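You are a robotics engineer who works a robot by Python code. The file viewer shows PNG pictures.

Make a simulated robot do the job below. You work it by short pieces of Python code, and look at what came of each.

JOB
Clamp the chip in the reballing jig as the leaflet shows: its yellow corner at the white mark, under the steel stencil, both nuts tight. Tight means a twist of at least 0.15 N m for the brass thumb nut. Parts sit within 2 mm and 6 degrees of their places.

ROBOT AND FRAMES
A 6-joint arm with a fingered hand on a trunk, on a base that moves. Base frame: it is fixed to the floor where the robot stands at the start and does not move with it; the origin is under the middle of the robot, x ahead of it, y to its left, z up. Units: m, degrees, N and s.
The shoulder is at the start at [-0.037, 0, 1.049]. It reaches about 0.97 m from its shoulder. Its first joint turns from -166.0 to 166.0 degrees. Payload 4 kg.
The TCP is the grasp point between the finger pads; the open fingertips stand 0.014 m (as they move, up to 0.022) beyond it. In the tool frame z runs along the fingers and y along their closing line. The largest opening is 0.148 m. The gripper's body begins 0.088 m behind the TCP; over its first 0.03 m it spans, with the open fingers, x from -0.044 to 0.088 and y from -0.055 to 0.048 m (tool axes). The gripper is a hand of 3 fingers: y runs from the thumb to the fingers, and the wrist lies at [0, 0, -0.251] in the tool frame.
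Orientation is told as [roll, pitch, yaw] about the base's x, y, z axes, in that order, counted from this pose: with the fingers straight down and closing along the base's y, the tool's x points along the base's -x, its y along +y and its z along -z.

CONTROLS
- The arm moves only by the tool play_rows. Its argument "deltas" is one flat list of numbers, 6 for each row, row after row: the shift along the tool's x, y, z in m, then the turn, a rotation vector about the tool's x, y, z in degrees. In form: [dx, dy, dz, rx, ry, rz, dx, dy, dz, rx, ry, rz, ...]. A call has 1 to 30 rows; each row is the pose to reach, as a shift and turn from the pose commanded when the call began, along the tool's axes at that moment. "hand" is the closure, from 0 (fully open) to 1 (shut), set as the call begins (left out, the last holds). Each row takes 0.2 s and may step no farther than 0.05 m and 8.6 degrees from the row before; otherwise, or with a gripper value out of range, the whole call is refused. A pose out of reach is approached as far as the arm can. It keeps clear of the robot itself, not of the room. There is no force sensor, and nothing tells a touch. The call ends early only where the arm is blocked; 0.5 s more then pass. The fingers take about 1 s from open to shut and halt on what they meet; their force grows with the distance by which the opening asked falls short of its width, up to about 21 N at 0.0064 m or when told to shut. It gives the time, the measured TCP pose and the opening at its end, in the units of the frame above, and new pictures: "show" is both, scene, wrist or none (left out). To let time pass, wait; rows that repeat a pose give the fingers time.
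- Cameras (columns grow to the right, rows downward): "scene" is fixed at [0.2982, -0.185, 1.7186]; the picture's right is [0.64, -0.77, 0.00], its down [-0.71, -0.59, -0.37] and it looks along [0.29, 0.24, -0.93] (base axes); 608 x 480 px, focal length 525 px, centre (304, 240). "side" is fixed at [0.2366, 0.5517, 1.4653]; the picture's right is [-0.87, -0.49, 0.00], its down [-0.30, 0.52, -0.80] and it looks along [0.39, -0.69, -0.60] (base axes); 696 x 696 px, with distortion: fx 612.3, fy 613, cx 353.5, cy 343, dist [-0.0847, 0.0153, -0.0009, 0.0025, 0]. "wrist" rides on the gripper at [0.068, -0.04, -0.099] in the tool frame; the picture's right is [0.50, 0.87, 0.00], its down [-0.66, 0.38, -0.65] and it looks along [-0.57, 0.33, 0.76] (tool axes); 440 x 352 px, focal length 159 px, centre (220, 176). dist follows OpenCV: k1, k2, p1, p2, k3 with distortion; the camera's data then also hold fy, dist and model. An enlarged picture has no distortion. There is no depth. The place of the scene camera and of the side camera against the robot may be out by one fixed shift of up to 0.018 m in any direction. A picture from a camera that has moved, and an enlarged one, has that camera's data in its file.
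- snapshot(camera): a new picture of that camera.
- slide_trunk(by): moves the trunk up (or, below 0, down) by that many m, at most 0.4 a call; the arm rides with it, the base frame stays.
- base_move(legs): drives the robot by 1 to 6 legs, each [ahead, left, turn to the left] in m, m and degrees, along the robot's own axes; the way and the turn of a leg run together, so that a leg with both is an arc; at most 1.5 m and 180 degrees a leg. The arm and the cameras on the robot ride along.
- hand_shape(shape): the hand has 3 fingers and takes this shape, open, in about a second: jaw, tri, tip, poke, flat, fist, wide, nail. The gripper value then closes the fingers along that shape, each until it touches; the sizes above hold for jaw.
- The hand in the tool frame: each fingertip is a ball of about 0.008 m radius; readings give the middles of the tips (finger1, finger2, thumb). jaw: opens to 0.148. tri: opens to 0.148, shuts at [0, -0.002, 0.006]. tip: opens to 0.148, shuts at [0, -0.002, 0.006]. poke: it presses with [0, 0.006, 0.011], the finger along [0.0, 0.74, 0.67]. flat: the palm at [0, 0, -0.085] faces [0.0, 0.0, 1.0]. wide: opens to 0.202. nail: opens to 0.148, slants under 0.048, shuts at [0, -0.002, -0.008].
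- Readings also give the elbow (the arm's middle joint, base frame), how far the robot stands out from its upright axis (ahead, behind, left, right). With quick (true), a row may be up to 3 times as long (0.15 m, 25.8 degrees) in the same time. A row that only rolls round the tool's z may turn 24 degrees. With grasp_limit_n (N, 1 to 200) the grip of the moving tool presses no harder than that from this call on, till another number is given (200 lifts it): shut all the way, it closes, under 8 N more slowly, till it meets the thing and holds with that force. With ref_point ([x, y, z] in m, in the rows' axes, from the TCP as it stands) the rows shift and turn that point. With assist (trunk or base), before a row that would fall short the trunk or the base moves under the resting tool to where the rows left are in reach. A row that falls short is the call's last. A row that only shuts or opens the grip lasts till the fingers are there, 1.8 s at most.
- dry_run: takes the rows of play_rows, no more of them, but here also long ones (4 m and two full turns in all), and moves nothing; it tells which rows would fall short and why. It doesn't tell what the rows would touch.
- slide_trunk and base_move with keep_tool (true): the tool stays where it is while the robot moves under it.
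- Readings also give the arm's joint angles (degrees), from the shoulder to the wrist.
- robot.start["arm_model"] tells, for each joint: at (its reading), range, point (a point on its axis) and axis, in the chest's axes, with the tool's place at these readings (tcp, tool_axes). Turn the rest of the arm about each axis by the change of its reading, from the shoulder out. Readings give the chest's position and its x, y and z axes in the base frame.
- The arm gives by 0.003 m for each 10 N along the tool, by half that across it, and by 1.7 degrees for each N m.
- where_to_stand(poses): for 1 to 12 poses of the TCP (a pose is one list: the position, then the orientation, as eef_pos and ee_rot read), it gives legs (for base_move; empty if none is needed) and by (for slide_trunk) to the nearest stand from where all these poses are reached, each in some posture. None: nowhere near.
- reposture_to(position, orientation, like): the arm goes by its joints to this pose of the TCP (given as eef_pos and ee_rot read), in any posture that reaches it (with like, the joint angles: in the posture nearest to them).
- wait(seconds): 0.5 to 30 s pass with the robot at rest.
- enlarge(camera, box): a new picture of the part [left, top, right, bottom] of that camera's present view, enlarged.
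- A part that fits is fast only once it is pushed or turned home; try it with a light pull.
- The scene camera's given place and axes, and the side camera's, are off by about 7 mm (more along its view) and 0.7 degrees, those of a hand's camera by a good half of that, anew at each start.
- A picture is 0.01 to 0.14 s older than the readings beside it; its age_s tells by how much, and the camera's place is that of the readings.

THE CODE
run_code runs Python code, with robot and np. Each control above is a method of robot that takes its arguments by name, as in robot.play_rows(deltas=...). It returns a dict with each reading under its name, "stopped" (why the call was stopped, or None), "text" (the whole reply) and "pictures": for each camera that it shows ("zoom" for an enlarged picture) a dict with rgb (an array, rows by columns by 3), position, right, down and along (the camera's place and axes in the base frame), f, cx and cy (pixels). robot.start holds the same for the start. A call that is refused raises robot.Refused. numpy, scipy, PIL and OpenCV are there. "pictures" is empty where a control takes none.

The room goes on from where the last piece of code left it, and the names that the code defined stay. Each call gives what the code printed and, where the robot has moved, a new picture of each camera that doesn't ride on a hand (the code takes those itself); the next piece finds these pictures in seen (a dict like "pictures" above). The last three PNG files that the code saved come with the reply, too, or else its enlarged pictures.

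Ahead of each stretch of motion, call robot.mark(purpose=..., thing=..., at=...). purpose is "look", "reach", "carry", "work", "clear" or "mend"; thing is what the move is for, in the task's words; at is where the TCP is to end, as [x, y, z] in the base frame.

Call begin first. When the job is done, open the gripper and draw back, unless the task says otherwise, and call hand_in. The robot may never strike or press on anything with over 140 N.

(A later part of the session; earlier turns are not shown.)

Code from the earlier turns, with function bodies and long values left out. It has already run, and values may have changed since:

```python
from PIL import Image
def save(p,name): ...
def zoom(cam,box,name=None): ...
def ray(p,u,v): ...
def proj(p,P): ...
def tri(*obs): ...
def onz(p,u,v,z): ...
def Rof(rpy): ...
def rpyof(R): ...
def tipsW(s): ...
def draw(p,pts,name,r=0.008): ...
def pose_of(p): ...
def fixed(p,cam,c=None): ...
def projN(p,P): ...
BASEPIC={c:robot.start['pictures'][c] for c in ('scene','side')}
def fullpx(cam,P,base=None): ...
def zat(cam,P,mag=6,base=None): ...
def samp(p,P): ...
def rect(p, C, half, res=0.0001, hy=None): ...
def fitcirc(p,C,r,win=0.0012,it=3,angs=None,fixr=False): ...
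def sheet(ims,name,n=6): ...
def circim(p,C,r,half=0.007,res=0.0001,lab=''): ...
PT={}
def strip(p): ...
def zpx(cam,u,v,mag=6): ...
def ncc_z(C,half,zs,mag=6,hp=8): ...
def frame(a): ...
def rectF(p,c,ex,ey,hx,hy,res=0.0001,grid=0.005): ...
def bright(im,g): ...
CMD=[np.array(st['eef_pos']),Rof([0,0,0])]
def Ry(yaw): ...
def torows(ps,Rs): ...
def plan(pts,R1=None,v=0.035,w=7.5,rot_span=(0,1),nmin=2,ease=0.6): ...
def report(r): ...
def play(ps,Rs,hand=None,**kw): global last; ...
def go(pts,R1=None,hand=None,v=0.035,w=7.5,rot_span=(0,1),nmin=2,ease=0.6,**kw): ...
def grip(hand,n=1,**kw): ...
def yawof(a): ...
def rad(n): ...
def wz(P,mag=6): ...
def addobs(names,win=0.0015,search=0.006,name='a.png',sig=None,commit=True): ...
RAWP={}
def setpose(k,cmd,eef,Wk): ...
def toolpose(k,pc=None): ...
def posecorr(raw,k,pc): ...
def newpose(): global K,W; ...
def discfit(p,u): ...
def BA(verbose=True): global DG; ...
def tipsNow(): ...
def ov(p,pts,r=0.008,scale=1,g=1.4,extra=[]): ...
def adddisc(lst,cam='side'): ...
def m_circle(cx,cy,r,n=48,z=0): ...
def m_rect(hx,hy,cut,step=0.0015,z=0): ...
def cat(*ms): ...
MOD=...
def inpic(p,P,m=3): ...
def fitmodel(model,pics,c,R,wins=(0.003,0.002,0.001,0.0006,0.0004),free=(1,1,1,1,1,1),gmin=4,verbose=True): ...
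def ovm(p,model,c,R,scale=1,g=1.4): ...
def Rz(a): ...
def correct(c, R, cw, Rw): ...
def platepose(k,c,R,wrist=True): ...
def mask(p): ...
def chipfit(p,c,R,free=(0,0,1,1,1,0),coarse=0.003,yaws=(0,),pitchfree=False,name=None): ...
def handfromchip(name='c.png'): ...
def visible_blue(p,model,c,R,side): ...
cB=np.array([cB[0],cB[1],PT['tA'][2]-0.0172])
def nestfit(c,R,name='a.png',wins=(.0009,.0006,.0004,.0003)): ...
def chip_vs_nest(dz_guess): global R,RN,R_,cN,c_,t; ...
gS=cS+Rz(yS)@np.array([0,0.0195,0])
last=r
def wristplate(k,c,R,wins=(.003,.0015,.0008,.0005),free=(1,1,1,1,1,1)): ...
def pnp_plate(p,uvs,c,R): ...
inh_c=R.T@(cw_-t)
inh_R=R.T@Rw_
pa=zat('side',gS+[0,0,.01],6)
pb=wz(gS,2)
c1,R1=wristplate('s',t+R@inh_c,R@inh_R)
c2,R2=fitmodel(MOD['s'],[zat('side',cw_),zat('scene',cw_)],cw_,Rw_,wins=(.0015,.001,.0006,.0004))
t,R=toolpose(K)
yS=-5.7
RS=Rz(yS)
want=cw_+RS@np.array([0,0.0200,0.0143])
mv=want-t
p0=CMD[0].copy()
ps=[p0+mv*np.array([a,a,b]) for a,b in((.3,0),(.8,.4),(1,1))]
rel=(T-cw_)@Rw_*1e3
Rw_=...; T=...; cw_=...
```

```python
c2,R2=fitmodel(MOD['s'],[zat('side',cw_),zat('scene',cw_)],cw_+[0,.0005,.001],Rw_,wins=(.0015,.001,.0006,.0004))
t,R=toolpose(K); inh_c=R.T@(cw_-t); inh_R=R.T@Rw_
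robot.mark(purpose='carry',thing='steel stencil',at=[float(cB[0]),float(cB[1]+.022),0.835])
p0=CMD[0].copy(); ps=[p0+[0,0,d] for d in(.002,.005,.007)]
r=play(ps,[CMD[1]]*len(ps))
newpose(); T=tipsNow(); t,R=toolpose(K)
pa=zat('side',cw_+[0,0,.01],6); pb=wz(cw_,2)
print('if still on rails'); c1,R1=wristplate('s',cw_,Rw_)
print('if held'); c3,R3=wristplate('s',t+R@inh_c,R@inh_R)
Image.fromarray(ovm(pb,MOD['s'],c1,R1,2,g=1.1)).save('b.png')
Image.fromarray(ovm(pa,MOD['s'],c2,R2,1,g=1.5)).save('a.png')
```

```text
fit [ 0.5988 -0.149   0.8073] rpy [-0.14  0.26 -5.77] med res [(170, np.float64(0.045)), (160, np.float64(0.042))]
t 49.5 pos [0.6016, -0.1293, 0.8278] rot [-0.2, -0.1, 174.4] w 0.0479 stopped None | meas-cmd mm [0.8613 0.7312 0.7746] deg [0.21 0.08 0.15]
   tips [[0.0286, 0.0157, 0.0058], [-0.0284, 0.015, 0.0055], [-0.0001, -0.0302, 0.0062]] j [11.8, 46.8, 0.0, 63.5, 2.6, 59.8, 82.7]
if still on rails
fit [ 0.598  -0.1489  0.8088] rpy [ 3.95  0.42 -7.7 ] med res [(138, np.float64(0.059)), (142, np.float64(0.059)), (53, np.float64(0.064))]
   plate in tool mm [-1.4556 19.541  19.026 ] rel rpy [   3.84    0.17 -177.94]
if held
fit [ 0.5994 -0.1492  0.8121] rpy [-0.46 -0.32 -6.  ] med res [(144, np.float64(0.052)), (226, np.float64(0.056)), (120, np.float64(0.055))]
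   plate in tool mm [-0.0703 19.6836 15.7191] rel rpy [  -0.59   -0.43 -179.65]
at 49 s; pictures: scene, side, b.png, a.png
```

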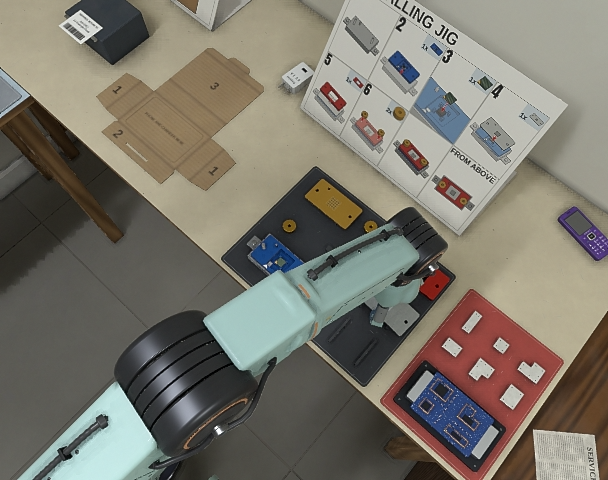

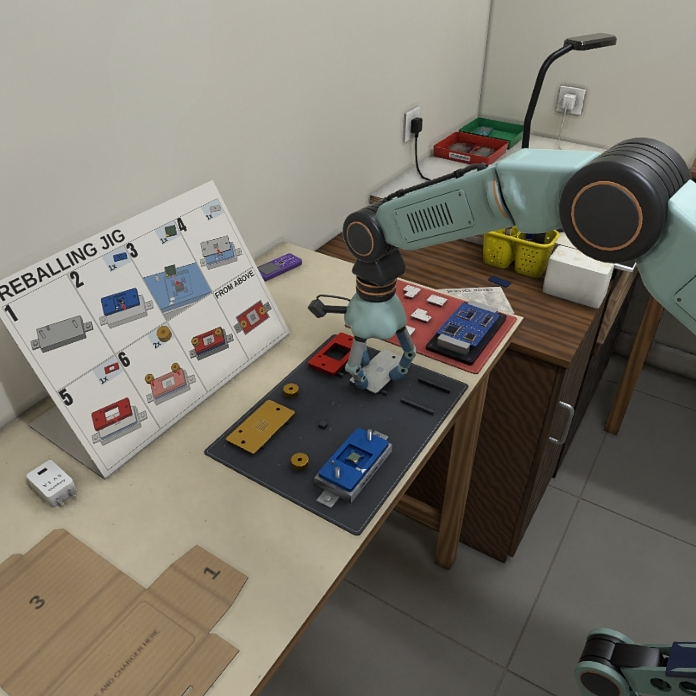

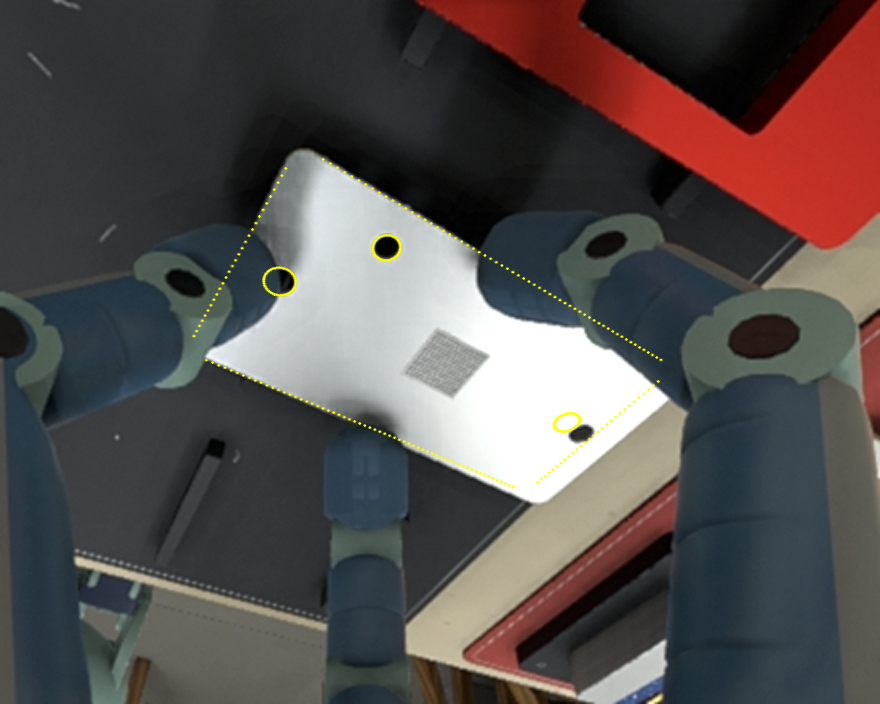

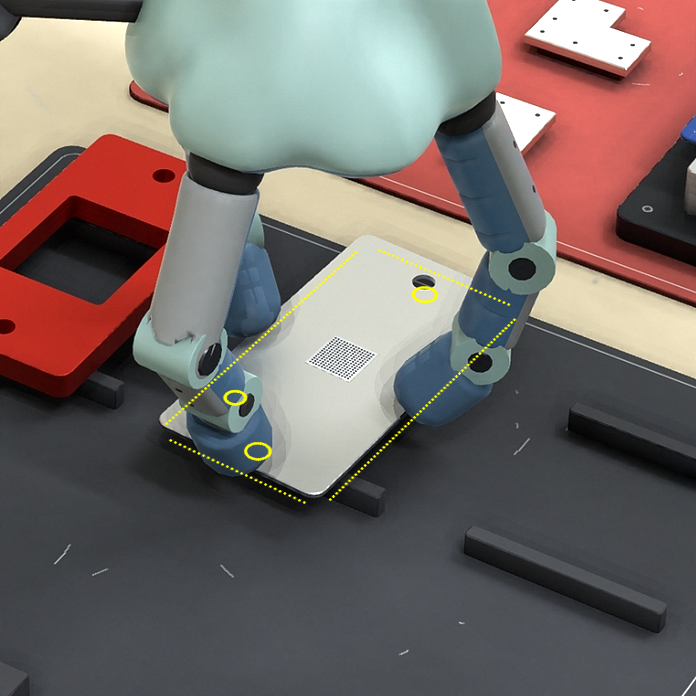

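```python
c2,R2=fitmodel(MOD['s'],[zat('side',c3),zat('scene',c3)],c3+[0,0,.0005],R3,wins=(.0015,.001,.0006,.0004))
ct,_,_=frame('t'); RT=Rz(yawof('t'))
cw=ct+[0,0,0.0012+0.005]
p,Rn=correct(c2,R2,cw,RT); print(p,rpyof(Rn))
p0=CMD[0].copy()
r=go([p0+[0,0.002,0.016],p0+[-0.012,0.04,0.040],[p[0]+.008,p[1]-0.035,p[2]+0.008],p],Rn,v=0.022)
newpose()
c2,R2=platepose('s',cw,RT)
Image.fromarray(ovm(wz(c2,2),MOD['s'],c2,R2,2,g=1.1)).save('c.png')
```

```text
fit [ 0.599  -0.1482  0.8122] rpy [-0.32  0.31 -5.86] med res [(174, np.float64(0.063)), (157, np.float64(0.048))]
[0.536  0.0674 0.8599] [ -0.3216   0.3114 177.7861]
t 52.6 pos [0.5358, 0.068, 0.8601] rot [-0.6, 0.2, 177.6] w 0.0478 stopped None | meas-cmd mm [-0.1993  0.6425  0.1968] deg [ 0.28  0.1  -0.18]
   tips [[0.0291, 0.015, 0.0054], [-0.0284, 0.015, 0.0055], [-0.0001, -0.0302, 0.0062]] j [-6.7, 32.5, 0.0, 85.9, -0.8, 51.1, 99.5]
fit [0.5352 0.0481 0.8442] rpy [-0.8   0.12 -3.06] med res [(207, np.float64(0.079)), (158, np.float64(0.073))]
fit [0.5356 0.0479 0.8447] rpy [-0.15 -0.65 -2.76] med res [(140, np.float64(0.042)), (221, np.float64(0.041)), (107, np.float64(0.039))]
  hole-stud tA [ 0.27   -0.9892  4.8952]
  hole-stud tB [-0.821  -1.1311  6.0481]
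at 53 s; pictures: scene, side, b.png, c.png
```

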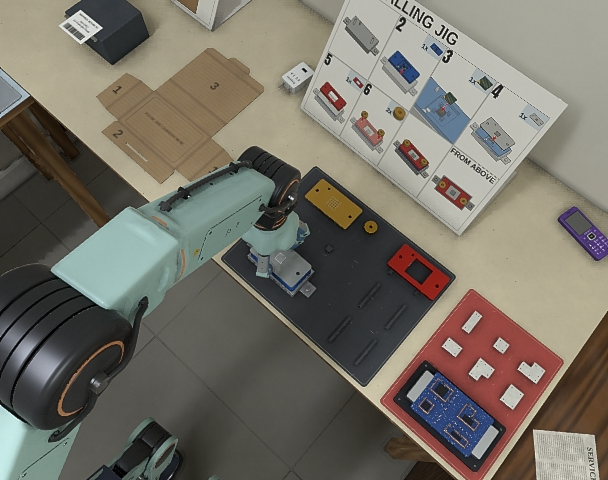

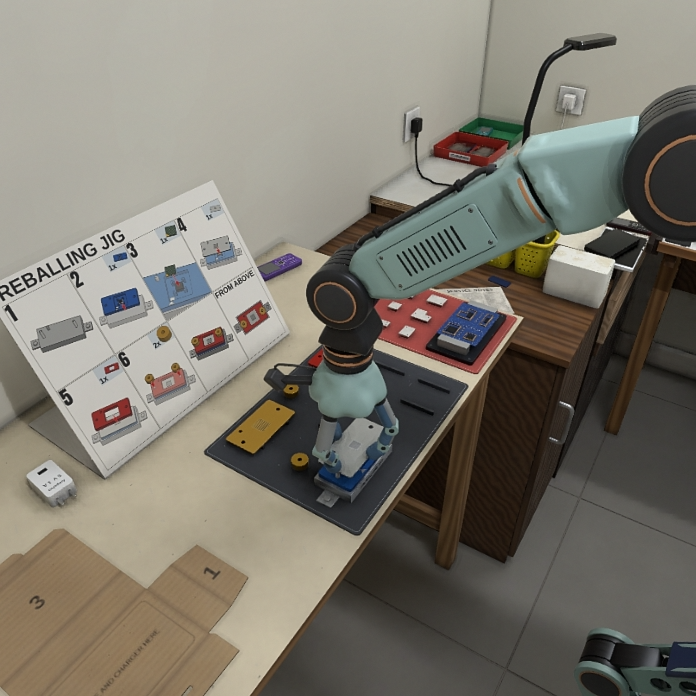

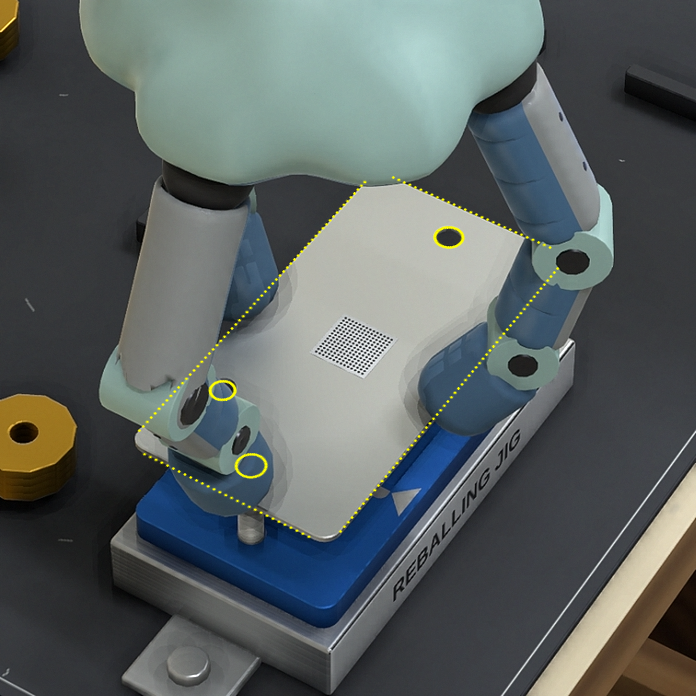

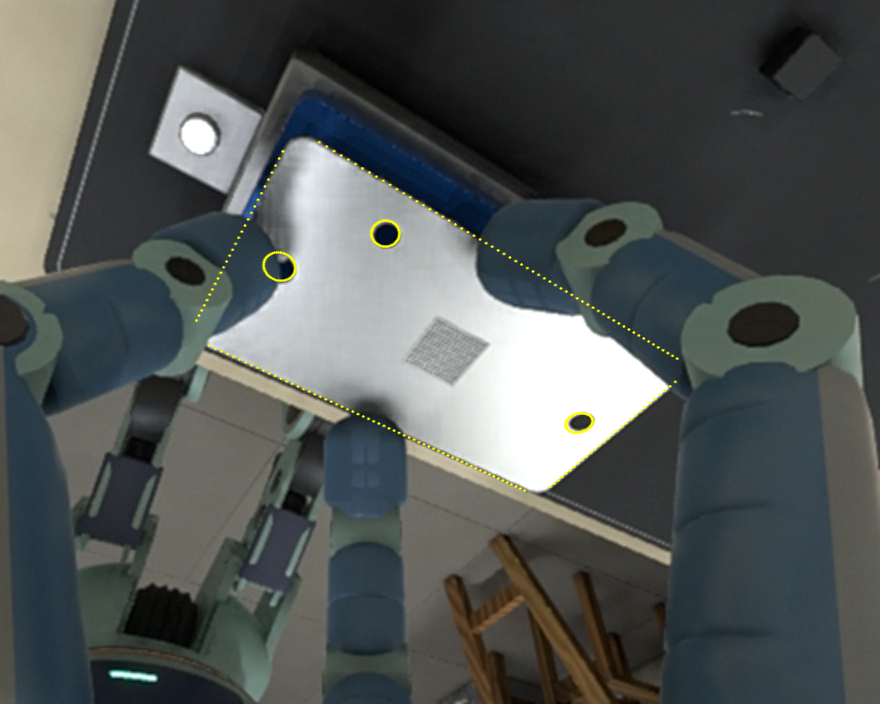

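```python
def heldpose(k,c,R,quiet=False):
    c1,R1=wristplate(k,c,R,wins=(.002,.001,.0006,.0004))
    fp=[zat('side',c1),zat('scene',c1)]
    c2,R2=fitmodel(MOD[k],fp,c1,R1,wins=(.0015,.001,.0006,.0004),free=(0,0,0,1,1,1))
    for n,y in(('tA',.042),('tB',-.042)): print('  hole-stud',n,(c2+R2@np.array([0,y,0])-PT[n])*1e3)
    Image.fromarray(ovm(fp[0],MOD[k],c2,R2,g=1.2)).save('b.png'); Image.fromarray(ovm(fp[1],MOD[k],c2,R2,g=1.2)).save('a.png')
    return c2,R2
c2,R2=heldpose('s',c2,R2)
cw=ct+[0,0,0.0012+0.0012]
p,Rn=correct(c2,R2,cw,RT); print((p-CMD[0])*1e3,rpyof(Rn))
r=go([p],Rn,nmin=2)
newpose(); c2,R2=heldpose('s',cw,RT)
Image.fromarray(ovm(wz(c2,2),MOD['s'],c2,R2,2,g=1.1)).save('c.png')
```

```text
fit [0.5356 0.0479 0.8447] rpy [-0.15 -0.66 -2.76] med res [(140, np.float64(0.042)), (219, np.float64(0.039)), (109, np.float64(0.039))]
   plate in tool mm [ 0.063  19.6287 15.5815] rel rpy [  -0.69   -0.39 -179.59]
fit [0.535  0.0481 0.8447] rpy [-0.15 -0.66 -2.76] med res [(199, np.float64(0.132)), (159, np.float64(0.059))]
  hole-stud tA [-0.1874 -0.9947  5.8738]
  hole-stud tB [-0.849  -1.1662  6.0791]
[ 0.5423  1.0406 -3.5277] [ -0.479   -0.3476 178.2315]
t 53.3 pos [0.5356, 0.0679, 0.8583] rot [-0.3, -0.1, 178.1] w 0.0478 stopped None | meas-cmd mm [-0.9416 -0.4981  1.9245] deg [-0.19 -0.24 -0.13]
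   tips [[0.0291, 0.015, 0.0054], [-0.0284, 0.015, 0.0055], [-0.0001, -0.0302, 0.0062]] j [-6.9, 33.1, 0.0, 85.2, -1.1, 51.5, 99.4]
fit [0.5354 0.0491 0.8421] rpy [-0.24 -0.39 -2.24] med res [(139, np.float64(0.042)), (223, np.float64(0.042)), (119, np.float64(0.042))]
   plate in tool mm [ 0.1302 19.5895 15.4916] rel rpy [  -0.65   -0.65 -179.61]
fit [0.536  0.0487 0.8422] rpy [-0.24 -0.39 -2.24] med res [(200, np.float64(0.091)), (160, np.float64(0.072))]
  hole-stud tA [ 0.4871 -0.3801  3.2847]
  hole-stud tB [ 0.5861 -0.5845  3.6205]
at 53 s; pictures: scene, side, b.png, a.png, c.png
```

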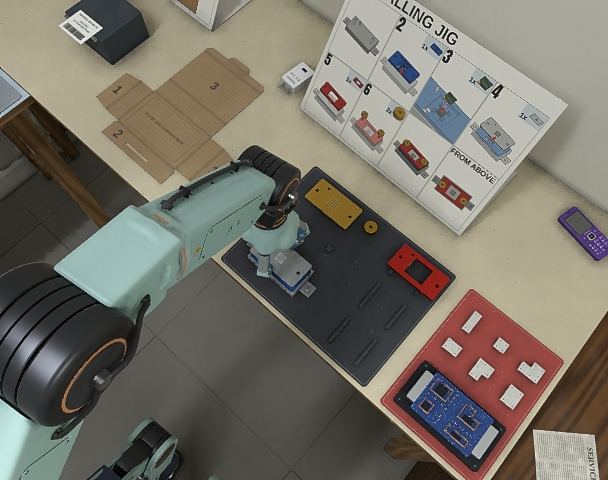

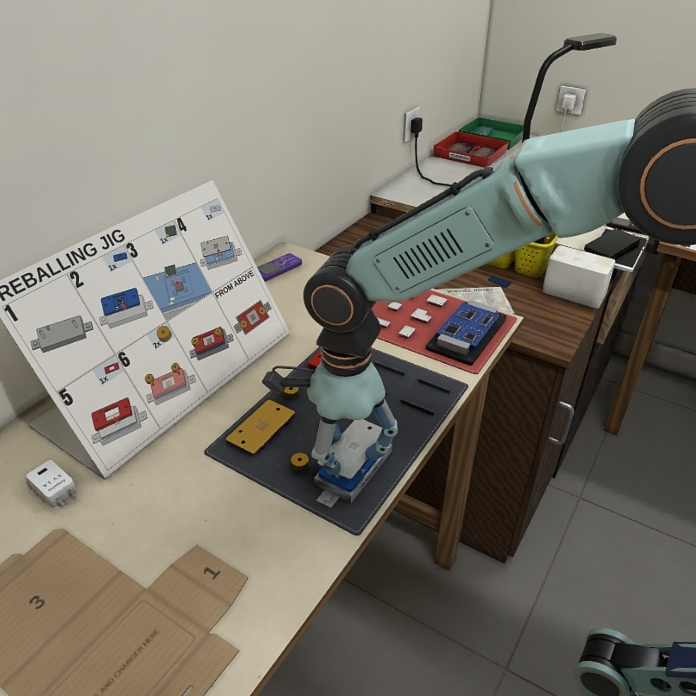

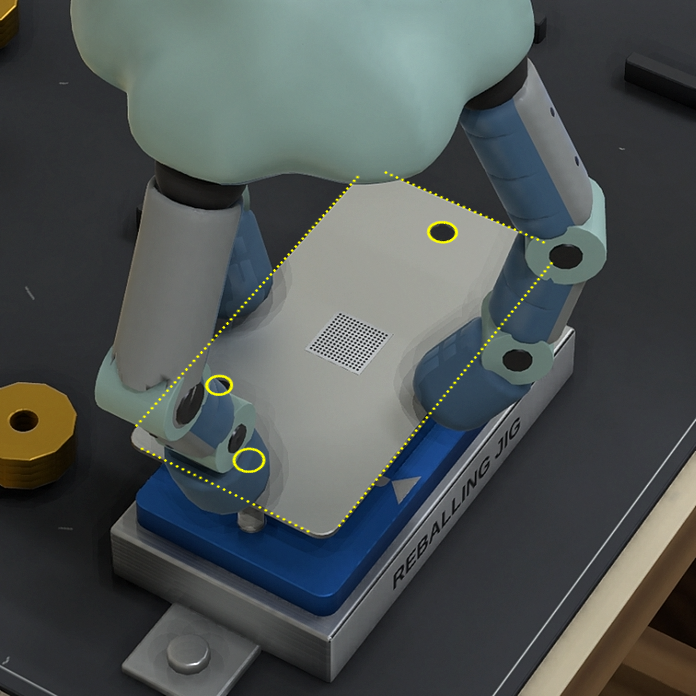

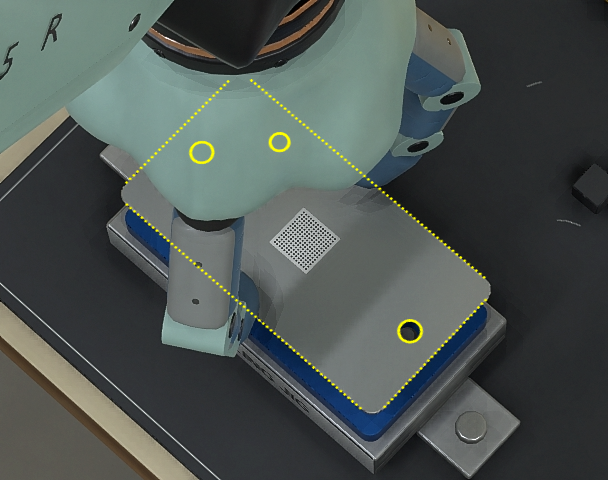

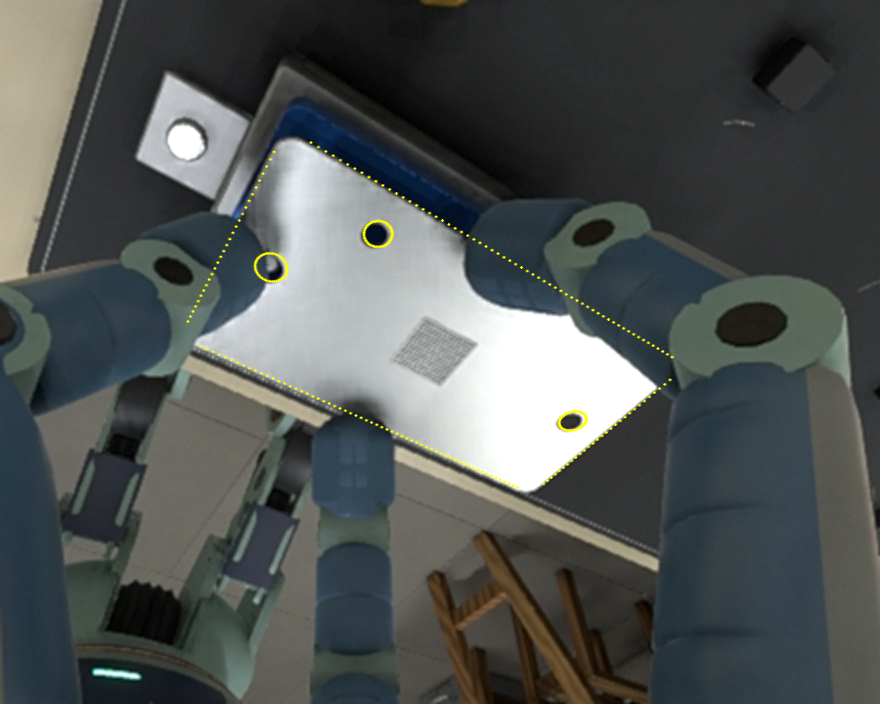

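```python
p0=CMD[0]+[-0.00035,0.00035,0]; ps=[p0+[0,0,-d] for d in(.001,.003,.005,.0062)]
r=play(ps,[CMD[1]]*len(ps))
newpose(); c2,R2=heldpose('s',c2+[-.0003,.0003,-.0062],R2)
Image.fromarray(ovm(wz(c2,2),MOD['s'],c2,R2,2,g=1.1)).save('c.png')
```

```text
t 54.5 pos [0.5363, 0.0686, 0.8525] rot [-0.4, -0.3, 178.1] w 0.0478 stopped None | meas-cmd mm [ 0.1084 -0.1481  2.3245] deg [-0.08 -0.05 -0.13]
   tips [[0.0291, 0.015, 0.0054], [-0.0284, 0.015, 0.0055], [-0.0001, -0.0302, 0.0062]] j [-6.8, 33.7, 0.0, 85.4, -1.1, 50.8, 99.3]
fit [0.5362 0.0489 0.8354] rpy [-0.26 -0.23 -2.3 ] med res [(143, np.float64(0.038)), (208, np.float64(0.038)), (99, np.float64(0.038))]
   plate in tool mm [ 0.0903 19.5674 15.4683] rel rpy [  -0.67   -0.53 -179.57]
fit [0.5359 0.0489 0.8352] rpy [-0.26 -0.23 -2.3 ] med res [(190, np.float64(0.083)), (158, np.float64(0.076))]
  hole-stud tA [ 0.4093 -0.2154 -3.677 ]
  hole-stud tB [ 0.4278 -0.4165 -3.3158]
at 55 s; pictures: scene, side, b.png, a.png, c.png
```

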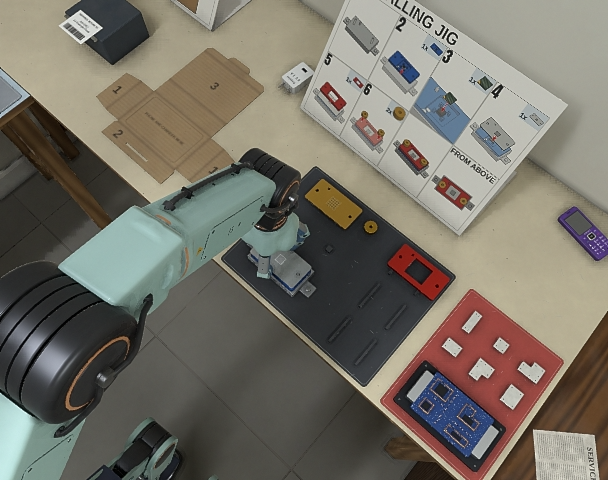

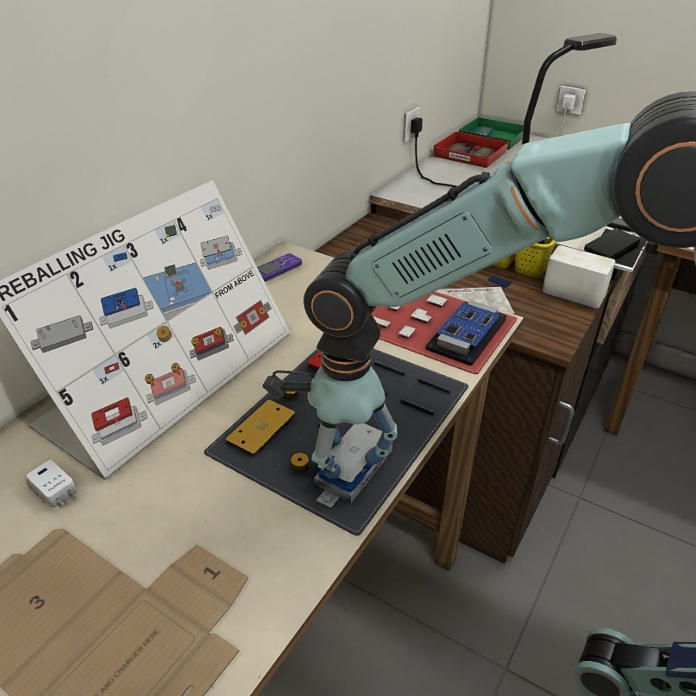

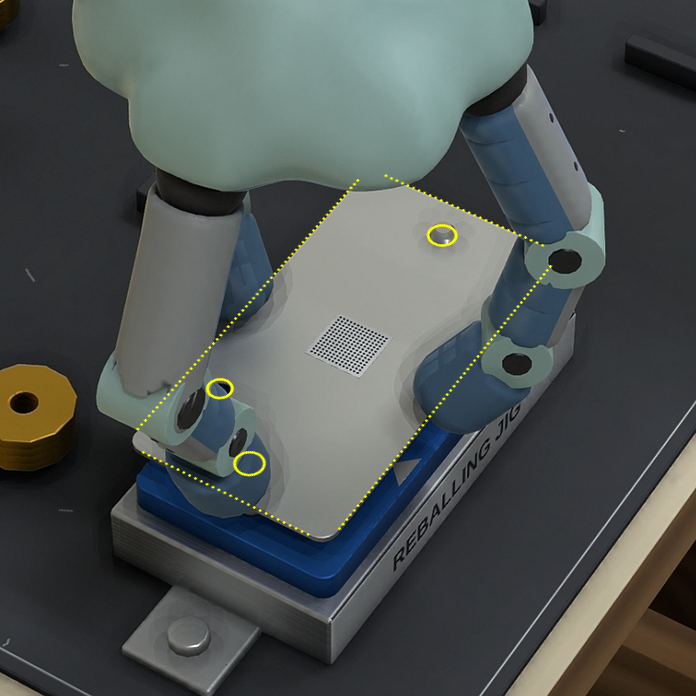

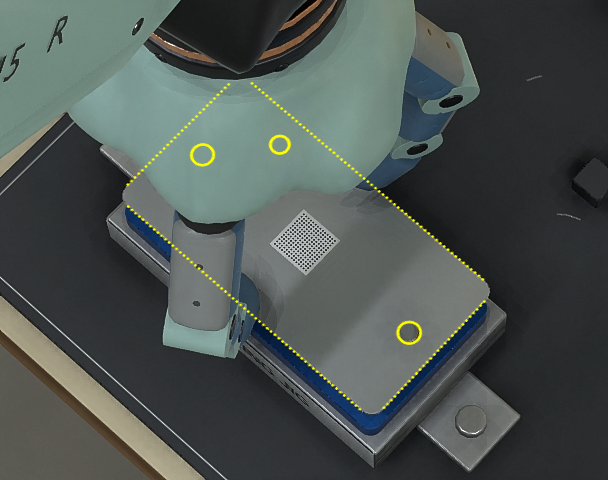

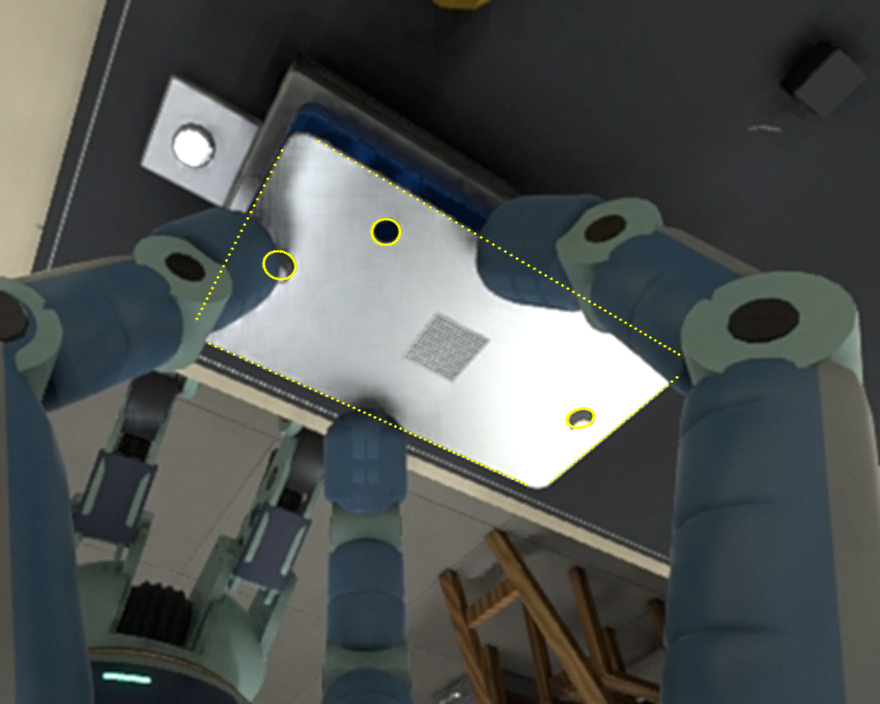

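```python
p0=CMD[0]+[-0.0002,0.0006,0]; ps=[p0+[0,0,-d] for d in(0,.0005,.003,.006,.009,.011)]
r=play(ps,[CMD[1]]*len(ps),hand=1-0.053/0.148)
newpose(); c2,R2=heldpose('s',np.array([ct[0],ct[1],0.8232]),RT)
Image.fromarray(ovm(wz(c2,2),MOD['s'],c2,R2,2,g=1.1)).save('c.png')
```

```text
t 56.6 pos [0.5358, 0.0693, 0.8416] rot [-0.3, -0.2, 178.0] w 0.0539 stopped None | meas-cmd mm [-0.1916 -0.0481  2.4245] deg [-0.18 -0.14 -0.23]
   tips [[0.0296, 0.0169, 0.006], [-0.0298, 0.0181, 0.0065], [-0.0006, -0.0352, 0.0062]] j [-7.0, 34.4, 0.0, 85.9, -1.3, 49.5, 99.6]
fit [0.5357 0.049  0.8227] rpy [ 0.    0.11 -1.99] med res [(173, np.float64(0.039)), (242, np.float64(0.039)), (108, np.float64(0.038))]
   plate in tool mm [ 0.1127 20.4081 17.6351] rel rpy [  -0.36   -0.11 -179.9 ]
fit [0.5353 0.0489 0.8233] rpy [ 0.    0.11 -1.99] med res [(219, np.float64(0.09)), (152, np.float64(0.07))]
  hole-stud tA [ -0.4702  -0.1894 -15.4687]
  hole-stud tB [ -0.0002  -0.4082 -15.4864]
at 57 s; pictures: scene, side, b.png, a.png, c.png
```

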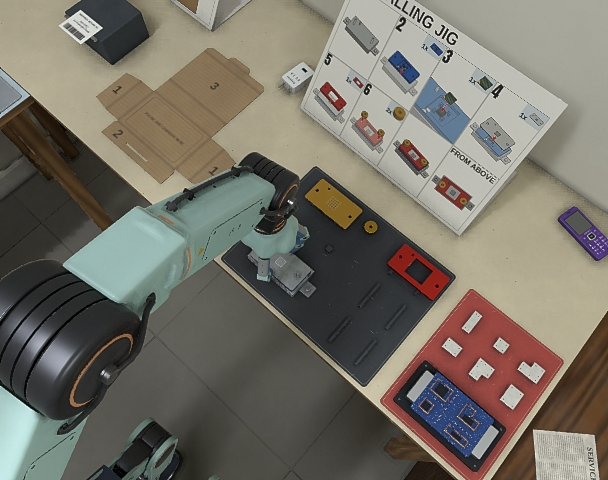

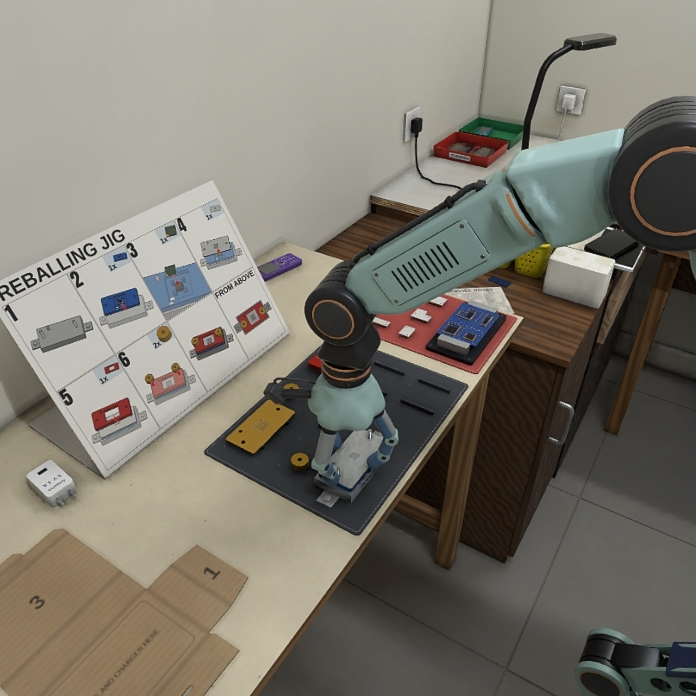

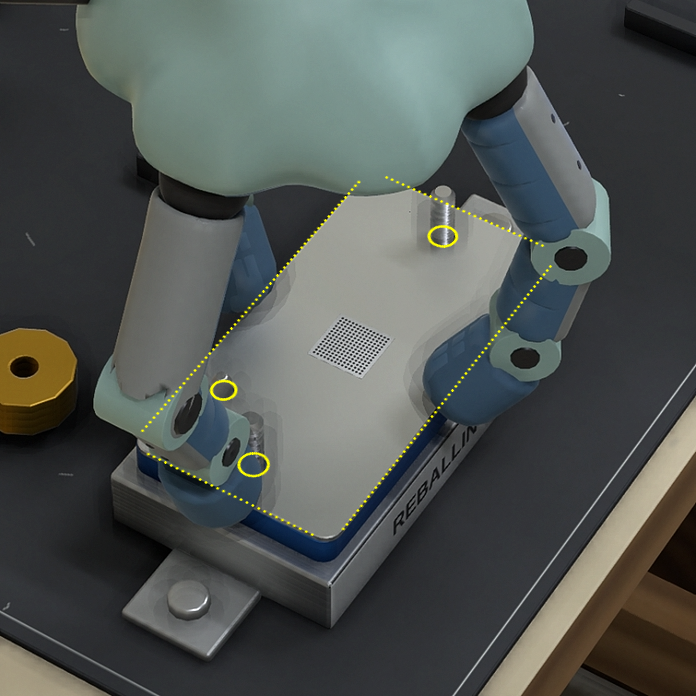

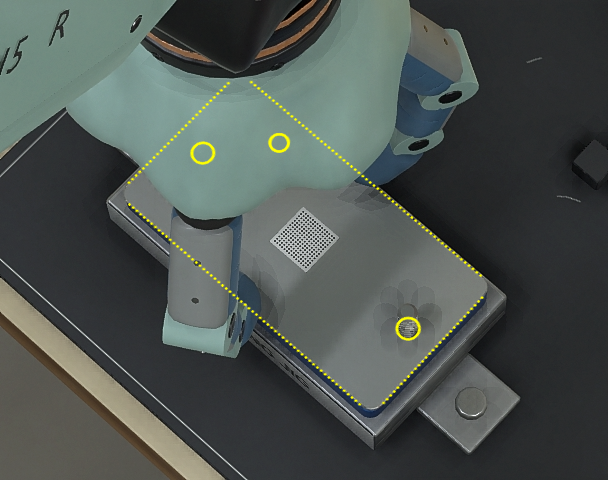

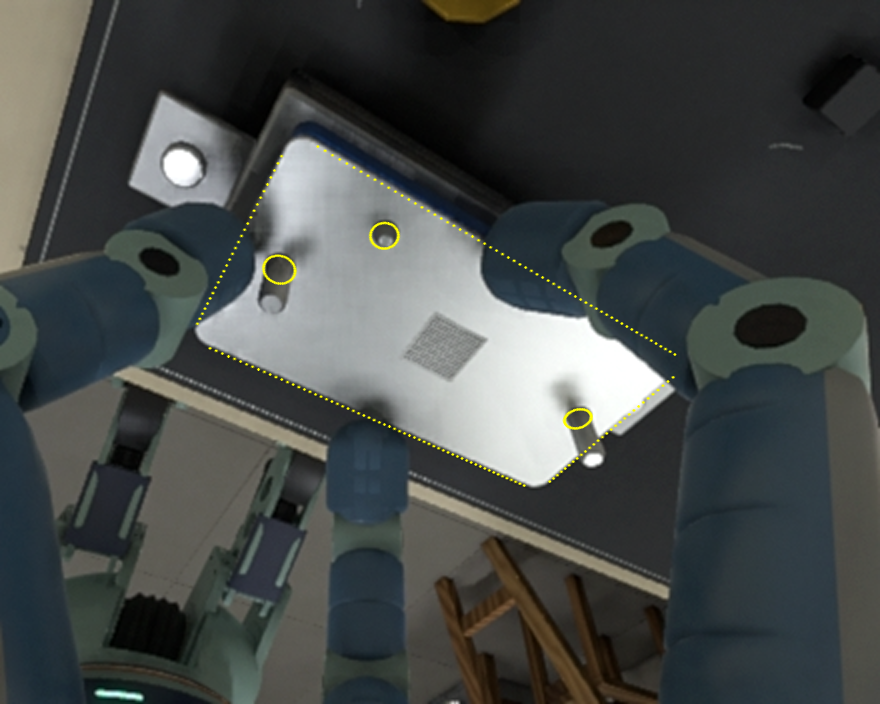

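```python
cR,_,_=frame('r'); cR,RR=fitmodel(MOD['r'],[zat('side',cR),zat('scene',cR)],cR,Rz(yawof('r')),wins=(.002,.001,.0006,.0004)); print(frame('r')[0],yawof('r'))
cR=frame('r')[0]; RR=Rz(yawof('r'))
gR=cR+RR@np.array([0,0.0195,0])
robot.mark(purpose='clear',thing='steel stencil',at=[float(x) for x in CMD[0]+[0,0,.03]])
r=grip(1-0.077/0.148,grasp_limit_n=200)
robot.mark(purpose='reach',thing='red frame',at=[float(gR[0]),float(gR[1]),float(cR[2]+.0045)])
p0=CMD[0].copy()
r=go([p0+[0,0,0.018],p0+[0.012,-0.008,0.034],[0.64,-0.07,0.872],[gR[0]-.003,gR[1]+.004,0.853],[gR[0],gR[1],0.838]],Ry(-180+yawof('r')),v=0.03,rot_span=(.2,.9))
newpose(); cw_,Rw_=wristplate('r',cR,RR); T=tipsNow()
Image.fromarray(ov(zat('side',gR+[0,0,.02],5),T)).save('a.png')
Image.fromarray(ovm(wz(gR,1.8),MOD['r'],cw_,Rw_,2)).save('b.png')
c2,R2=fitmodel(MOD['s'],[zat('side',c2),zat('scene',c2)],c2,R2,wins=(.0015,.001,.0006,.0004))
Image.fromarray(ov(zat('side',cB,6),[],g=1.2)).save('c.png')
```

```text
fit [ 0.6855 -0.1532  0.8132] rpy [ 0.6  -0.28 -2.09] med res [(94, np.float64(0.091)), (416, np.float64(0.041))]
[ 0.6851 -0.1531  0.8142] -2.299760023159334
t 57.5 pos [0.5362, 0.0698, 0.8406] rot [-0.3, -0.3, 178.0] w 0.0775 stopped None | meas-cmd mm [0.2084 0.4519 1.4245] deg [-0.18 -0.04 -0.23]
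   tips [[0.0411, 0.024, 0.0059], [-0.0397, 0.0222, 0.0059], [-0.0002, -0.0454, 0.0061]] j [-6.9, 34.5, 0.0, 85.9, -1.2, 49.5, 99.5]
t 60.4 pos [0.6735, -0.1199, 0.8617] rot [-0.1, 0.0, 177.6] w 0.0769 stopped None | meas-cmd mm [-12.4305  13.7494  23.7   ] deg [ 0.1 -0.  -0.1]
   tips [[0.0393, 0.0228, 0.0062], [-0.0397, 0.0222, 0.0059], [-0.0002, -0.0454, 0.0061]] j [9.9, 69.9, 0.0, 10.0, 1.9, 90.0, 82.6]
fit [ 0.6805 -0.1575  0.8049] rpy [ 0.21 -0.13 -2.17] med res [(102, np.float64(0.021)), (125, np.float64(0.022)), (96, np.float64(0.021))]
   plate in tool mm [ 4.179  33.4659 48.5157] rel rpy [  0.09  -0.15 179.82]
fit [0.5356 0.0486 0.8231] rpy [ 0.12  0.12 -1.92] med res [(307, np.float64(0.054)), (225, np.float64(0.08))]
at 60 s; pictures: scene, side, a.png, b.png, c.png
```

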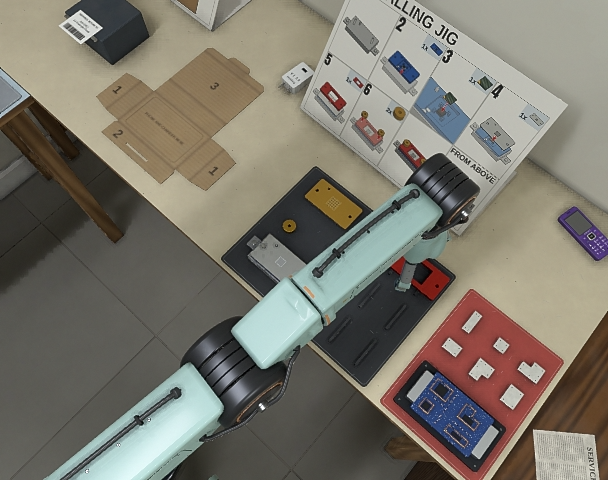

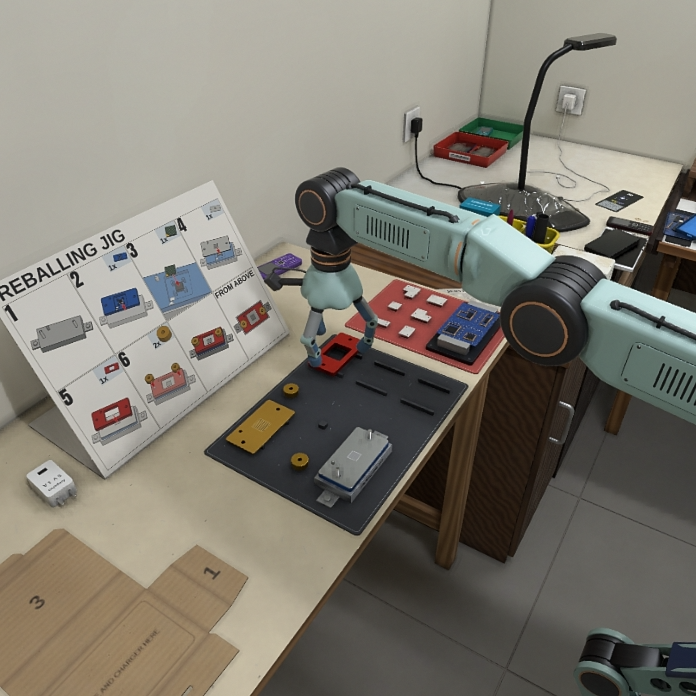

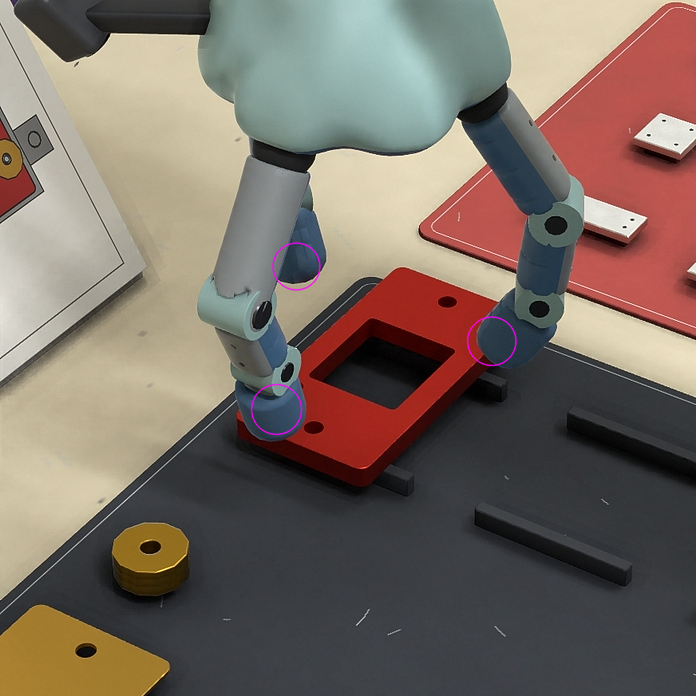

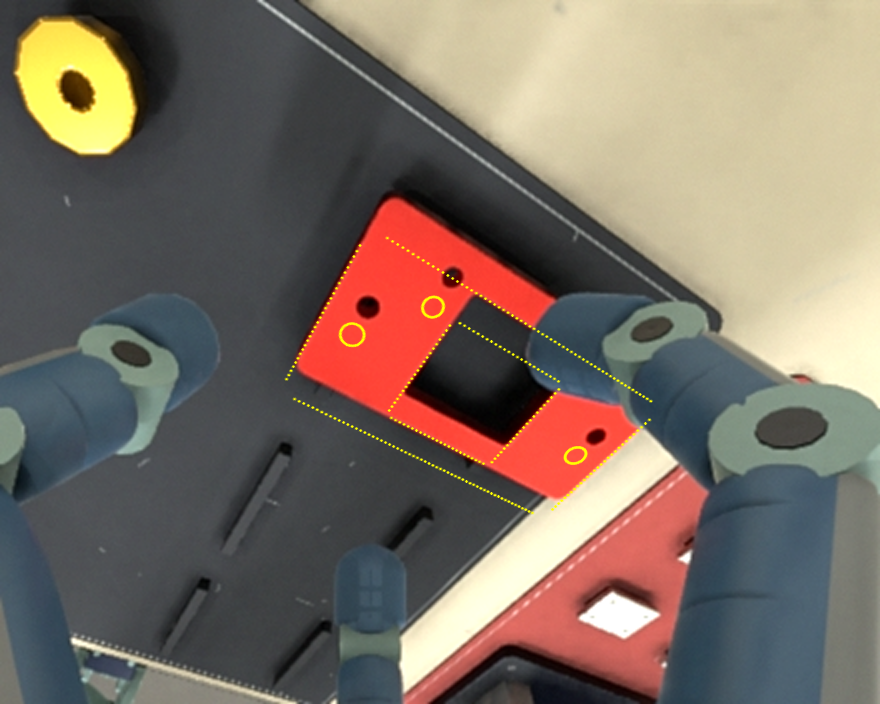

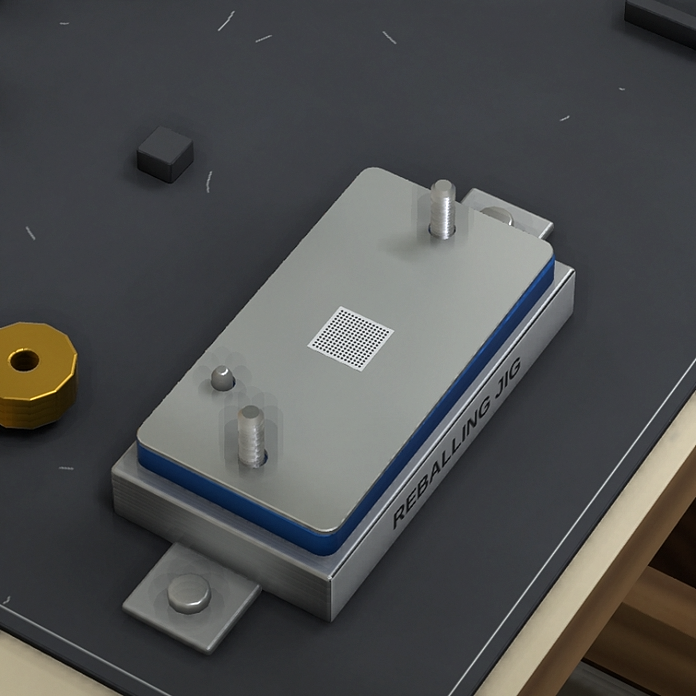

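```python
print(last['text'])
poses=[[gR[0],gR[1],0.818,0,0,177.7],[gR[0],gR[1],0.88,0,0,177.7],[PT['n2'][0],PT['n2'][1],0.815,0,0,0],[PT['n2'][0],PT['n2'][1],0.88,0,0,0],[PT['tA'][0],PT['tA'][1],0.84,0,0,0],[PT['tB'][0],PT['tB'][1],0.84,0,0,180]]
print(robot.where_to_stand(poses=[[float(x) for x in p] for p in poses])['text'])
sc=fixed(BASEPIC['scene'],'scene'); sdp=BASEPIC['side']
for uv in[(150,420),(183,460),(120,240),(402,455),(368,385),(222,258)]: print(uv,onz(sc,*uv,0.0),onz(sc,*uv,0.3),onz(sc,*uv,.797))
print(last['stands out'],last['chest position'],last['elbow'])
```

```text
t: 60.4
eef_pos: [0.6735, -0.1199, 0.8617]
ee_rot: [-0.1, 0.0, 177.6]
grip_width: 0.0769
shape: tri
fingertips: [[0.0393, 0.0228, 0.0062], [-0.0397, 0.0222, 0.0059], [-0.0002, -0.0454, 0.0061]]
joint angles: [9.9, 69.9, 0.0, 10.0, 1.9, 90.0, 82.6]
elbow: [0.332, -0.0636, 1.0775]
out of reach, approached as far as the arm can: row 12 (row 12: the arm is stretched; short by 0.007 m and 0.0 degrees)
joints allow a turn about the tool's z of: [90.0, -250.0]
trunk travel left (down, up): [-0.2, 0.117]
robot x, y, heading: [0.0014, 0.0014, -0.1]
stands out: [0.769, 0.309, 0.359, 0.26]
chest position: [-0.0677, -0.0013, 1.0517]
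chest axes: [[0.9838, 0.0, -0.1791], [0.0, 1.0, -0.0001], [0.1791, 0.0001, 0.9838]]
legs: [[0.15, 0.0, 0.0]]
by: 0.1
(150, 420) [0.0914 0.2298 0.    ] [0.1293 0.1585 0.3   ] [0.1922 0.0406 0.797 ]
(183, 460) [0.0748 0.0711 0.    ] [0.1156 0.0276 0.3   ] [ 0.1833 -0.0445  0.797 ]
(120, 240) [0.4437 0.7435 0.    ] [0.4201 0.5826 0.3   ] [0.3811 0.3161 0.797 ]
(402, 455) [ 0.508  -0.4297  0.    ] [ 0.4732 -0.3858  0.3   ] [ 0.4156 -0.3131  0.797 ]
(368, 385) [ 0.6067 -0.2258  0.    ] [ 0.5547 -0.2175  0.3   ] [ 0.4686 -0.2037  0.797 ]
(222, 258) [0.624  0.4233 0.    ] [0.569  0.3183 0.3   ] [0.4778 0.1444 0.797 ]
[0.769, 0.309, 0.359, 0.26] [-0.0677, -0.0013, 1.0517] [0.332, -0.0636, 1.0775]
at 60 s; pictures: scene, side
```

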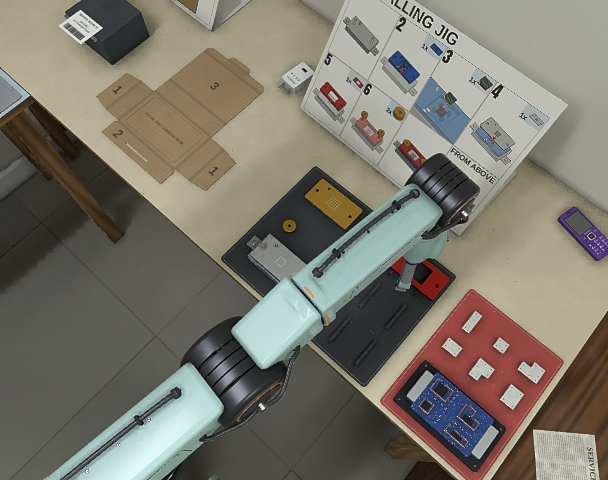

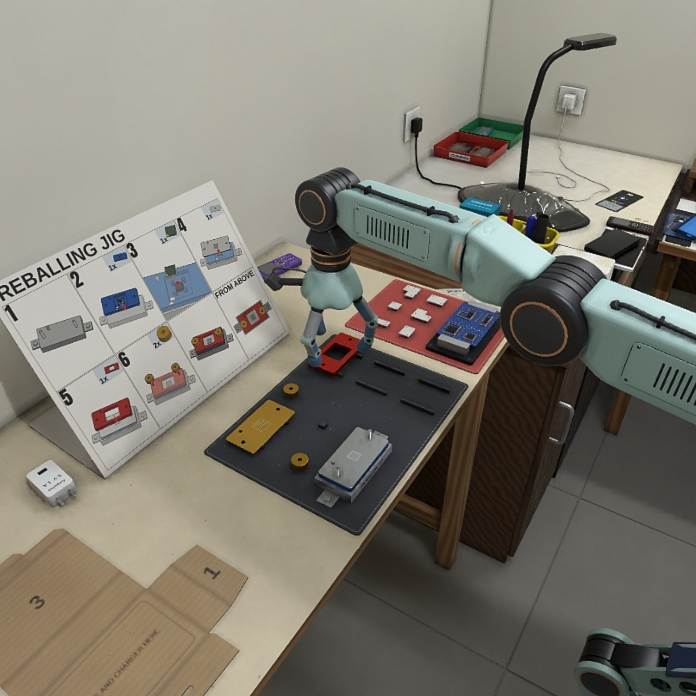

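```python
robot.mark(purpose='reach',thing='red frame',at=[float(gR[0]),float(gR[1]),float(cR[2]+.0045)])
r=robot.base_move(legs=[[0.09,0,0]],keep_tool=True); last=r; print(r['text'])
CMD[0]=np.array(r['eef_pos']); CMD[1]=Rof(r['ee_rot'])
newpose(); print([np.round(a[0],4) for a in RAWP[K]])
cw_,Rw_=wristplate('r',cR,RR,wins=(.005,.003,.0015,.0008,.0005))
Image.fromarray(ovm(wz(gR,1.8),MOD['r'],cw_,Rw_,2)).save('b.png')
```

```text
t: 61.0
eef_pos: [0.6748, -0.1197, 0.8613]
ee_rot: [-0.1, 0.0, 177.6]
grip_width: 0.0769
shape: tri
fingertips: [[0.0393, 0.0228, 0.0062], [-0.0397, 0.0222, 0.0059], [-0.0002, -0.0454, 0.0061]]
joint angles: [10.0, 74.4, 0.0, 1.0, 1.8, 94.4, 82.7]
elbow: [0.3376, -0.0673, 1.0468]
trunk travel left (down, up): [-0.202, 0.115]
robot x, y, heading: [0.0068, -0.0007, 0.1]
stands out: [0.768, 0.308, 0.359, 0.26]
chest position: [-0.0621, 0.0004, 1.0556]
chest axes: [[0.9838, 0.0, -0.1794], [0.0, 1.0, 0.0001], [0.1794, -0.0001, 0.9838]]
cut short: leg 1
[array([ 0.6748, -0.1197,  0.8613]), array([ 0.6748, -0.1197,  0.8613]), array([ 0.6749, -0.1185,  0.8594])]
fit [ 0.6846 -0.1528  0.8136] rpy [-0.04 -0.07 -2.31] med res [(277, np.float64(0.049)), (353, np.float64(0.058)), (211, np.float64(0.06))]
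   plate in tool mm [11.2221 33.14   46.9748] rel rpy [ -0.15  -0.07 179.89]
at 61 s; pictures: scene, side, b.png
```

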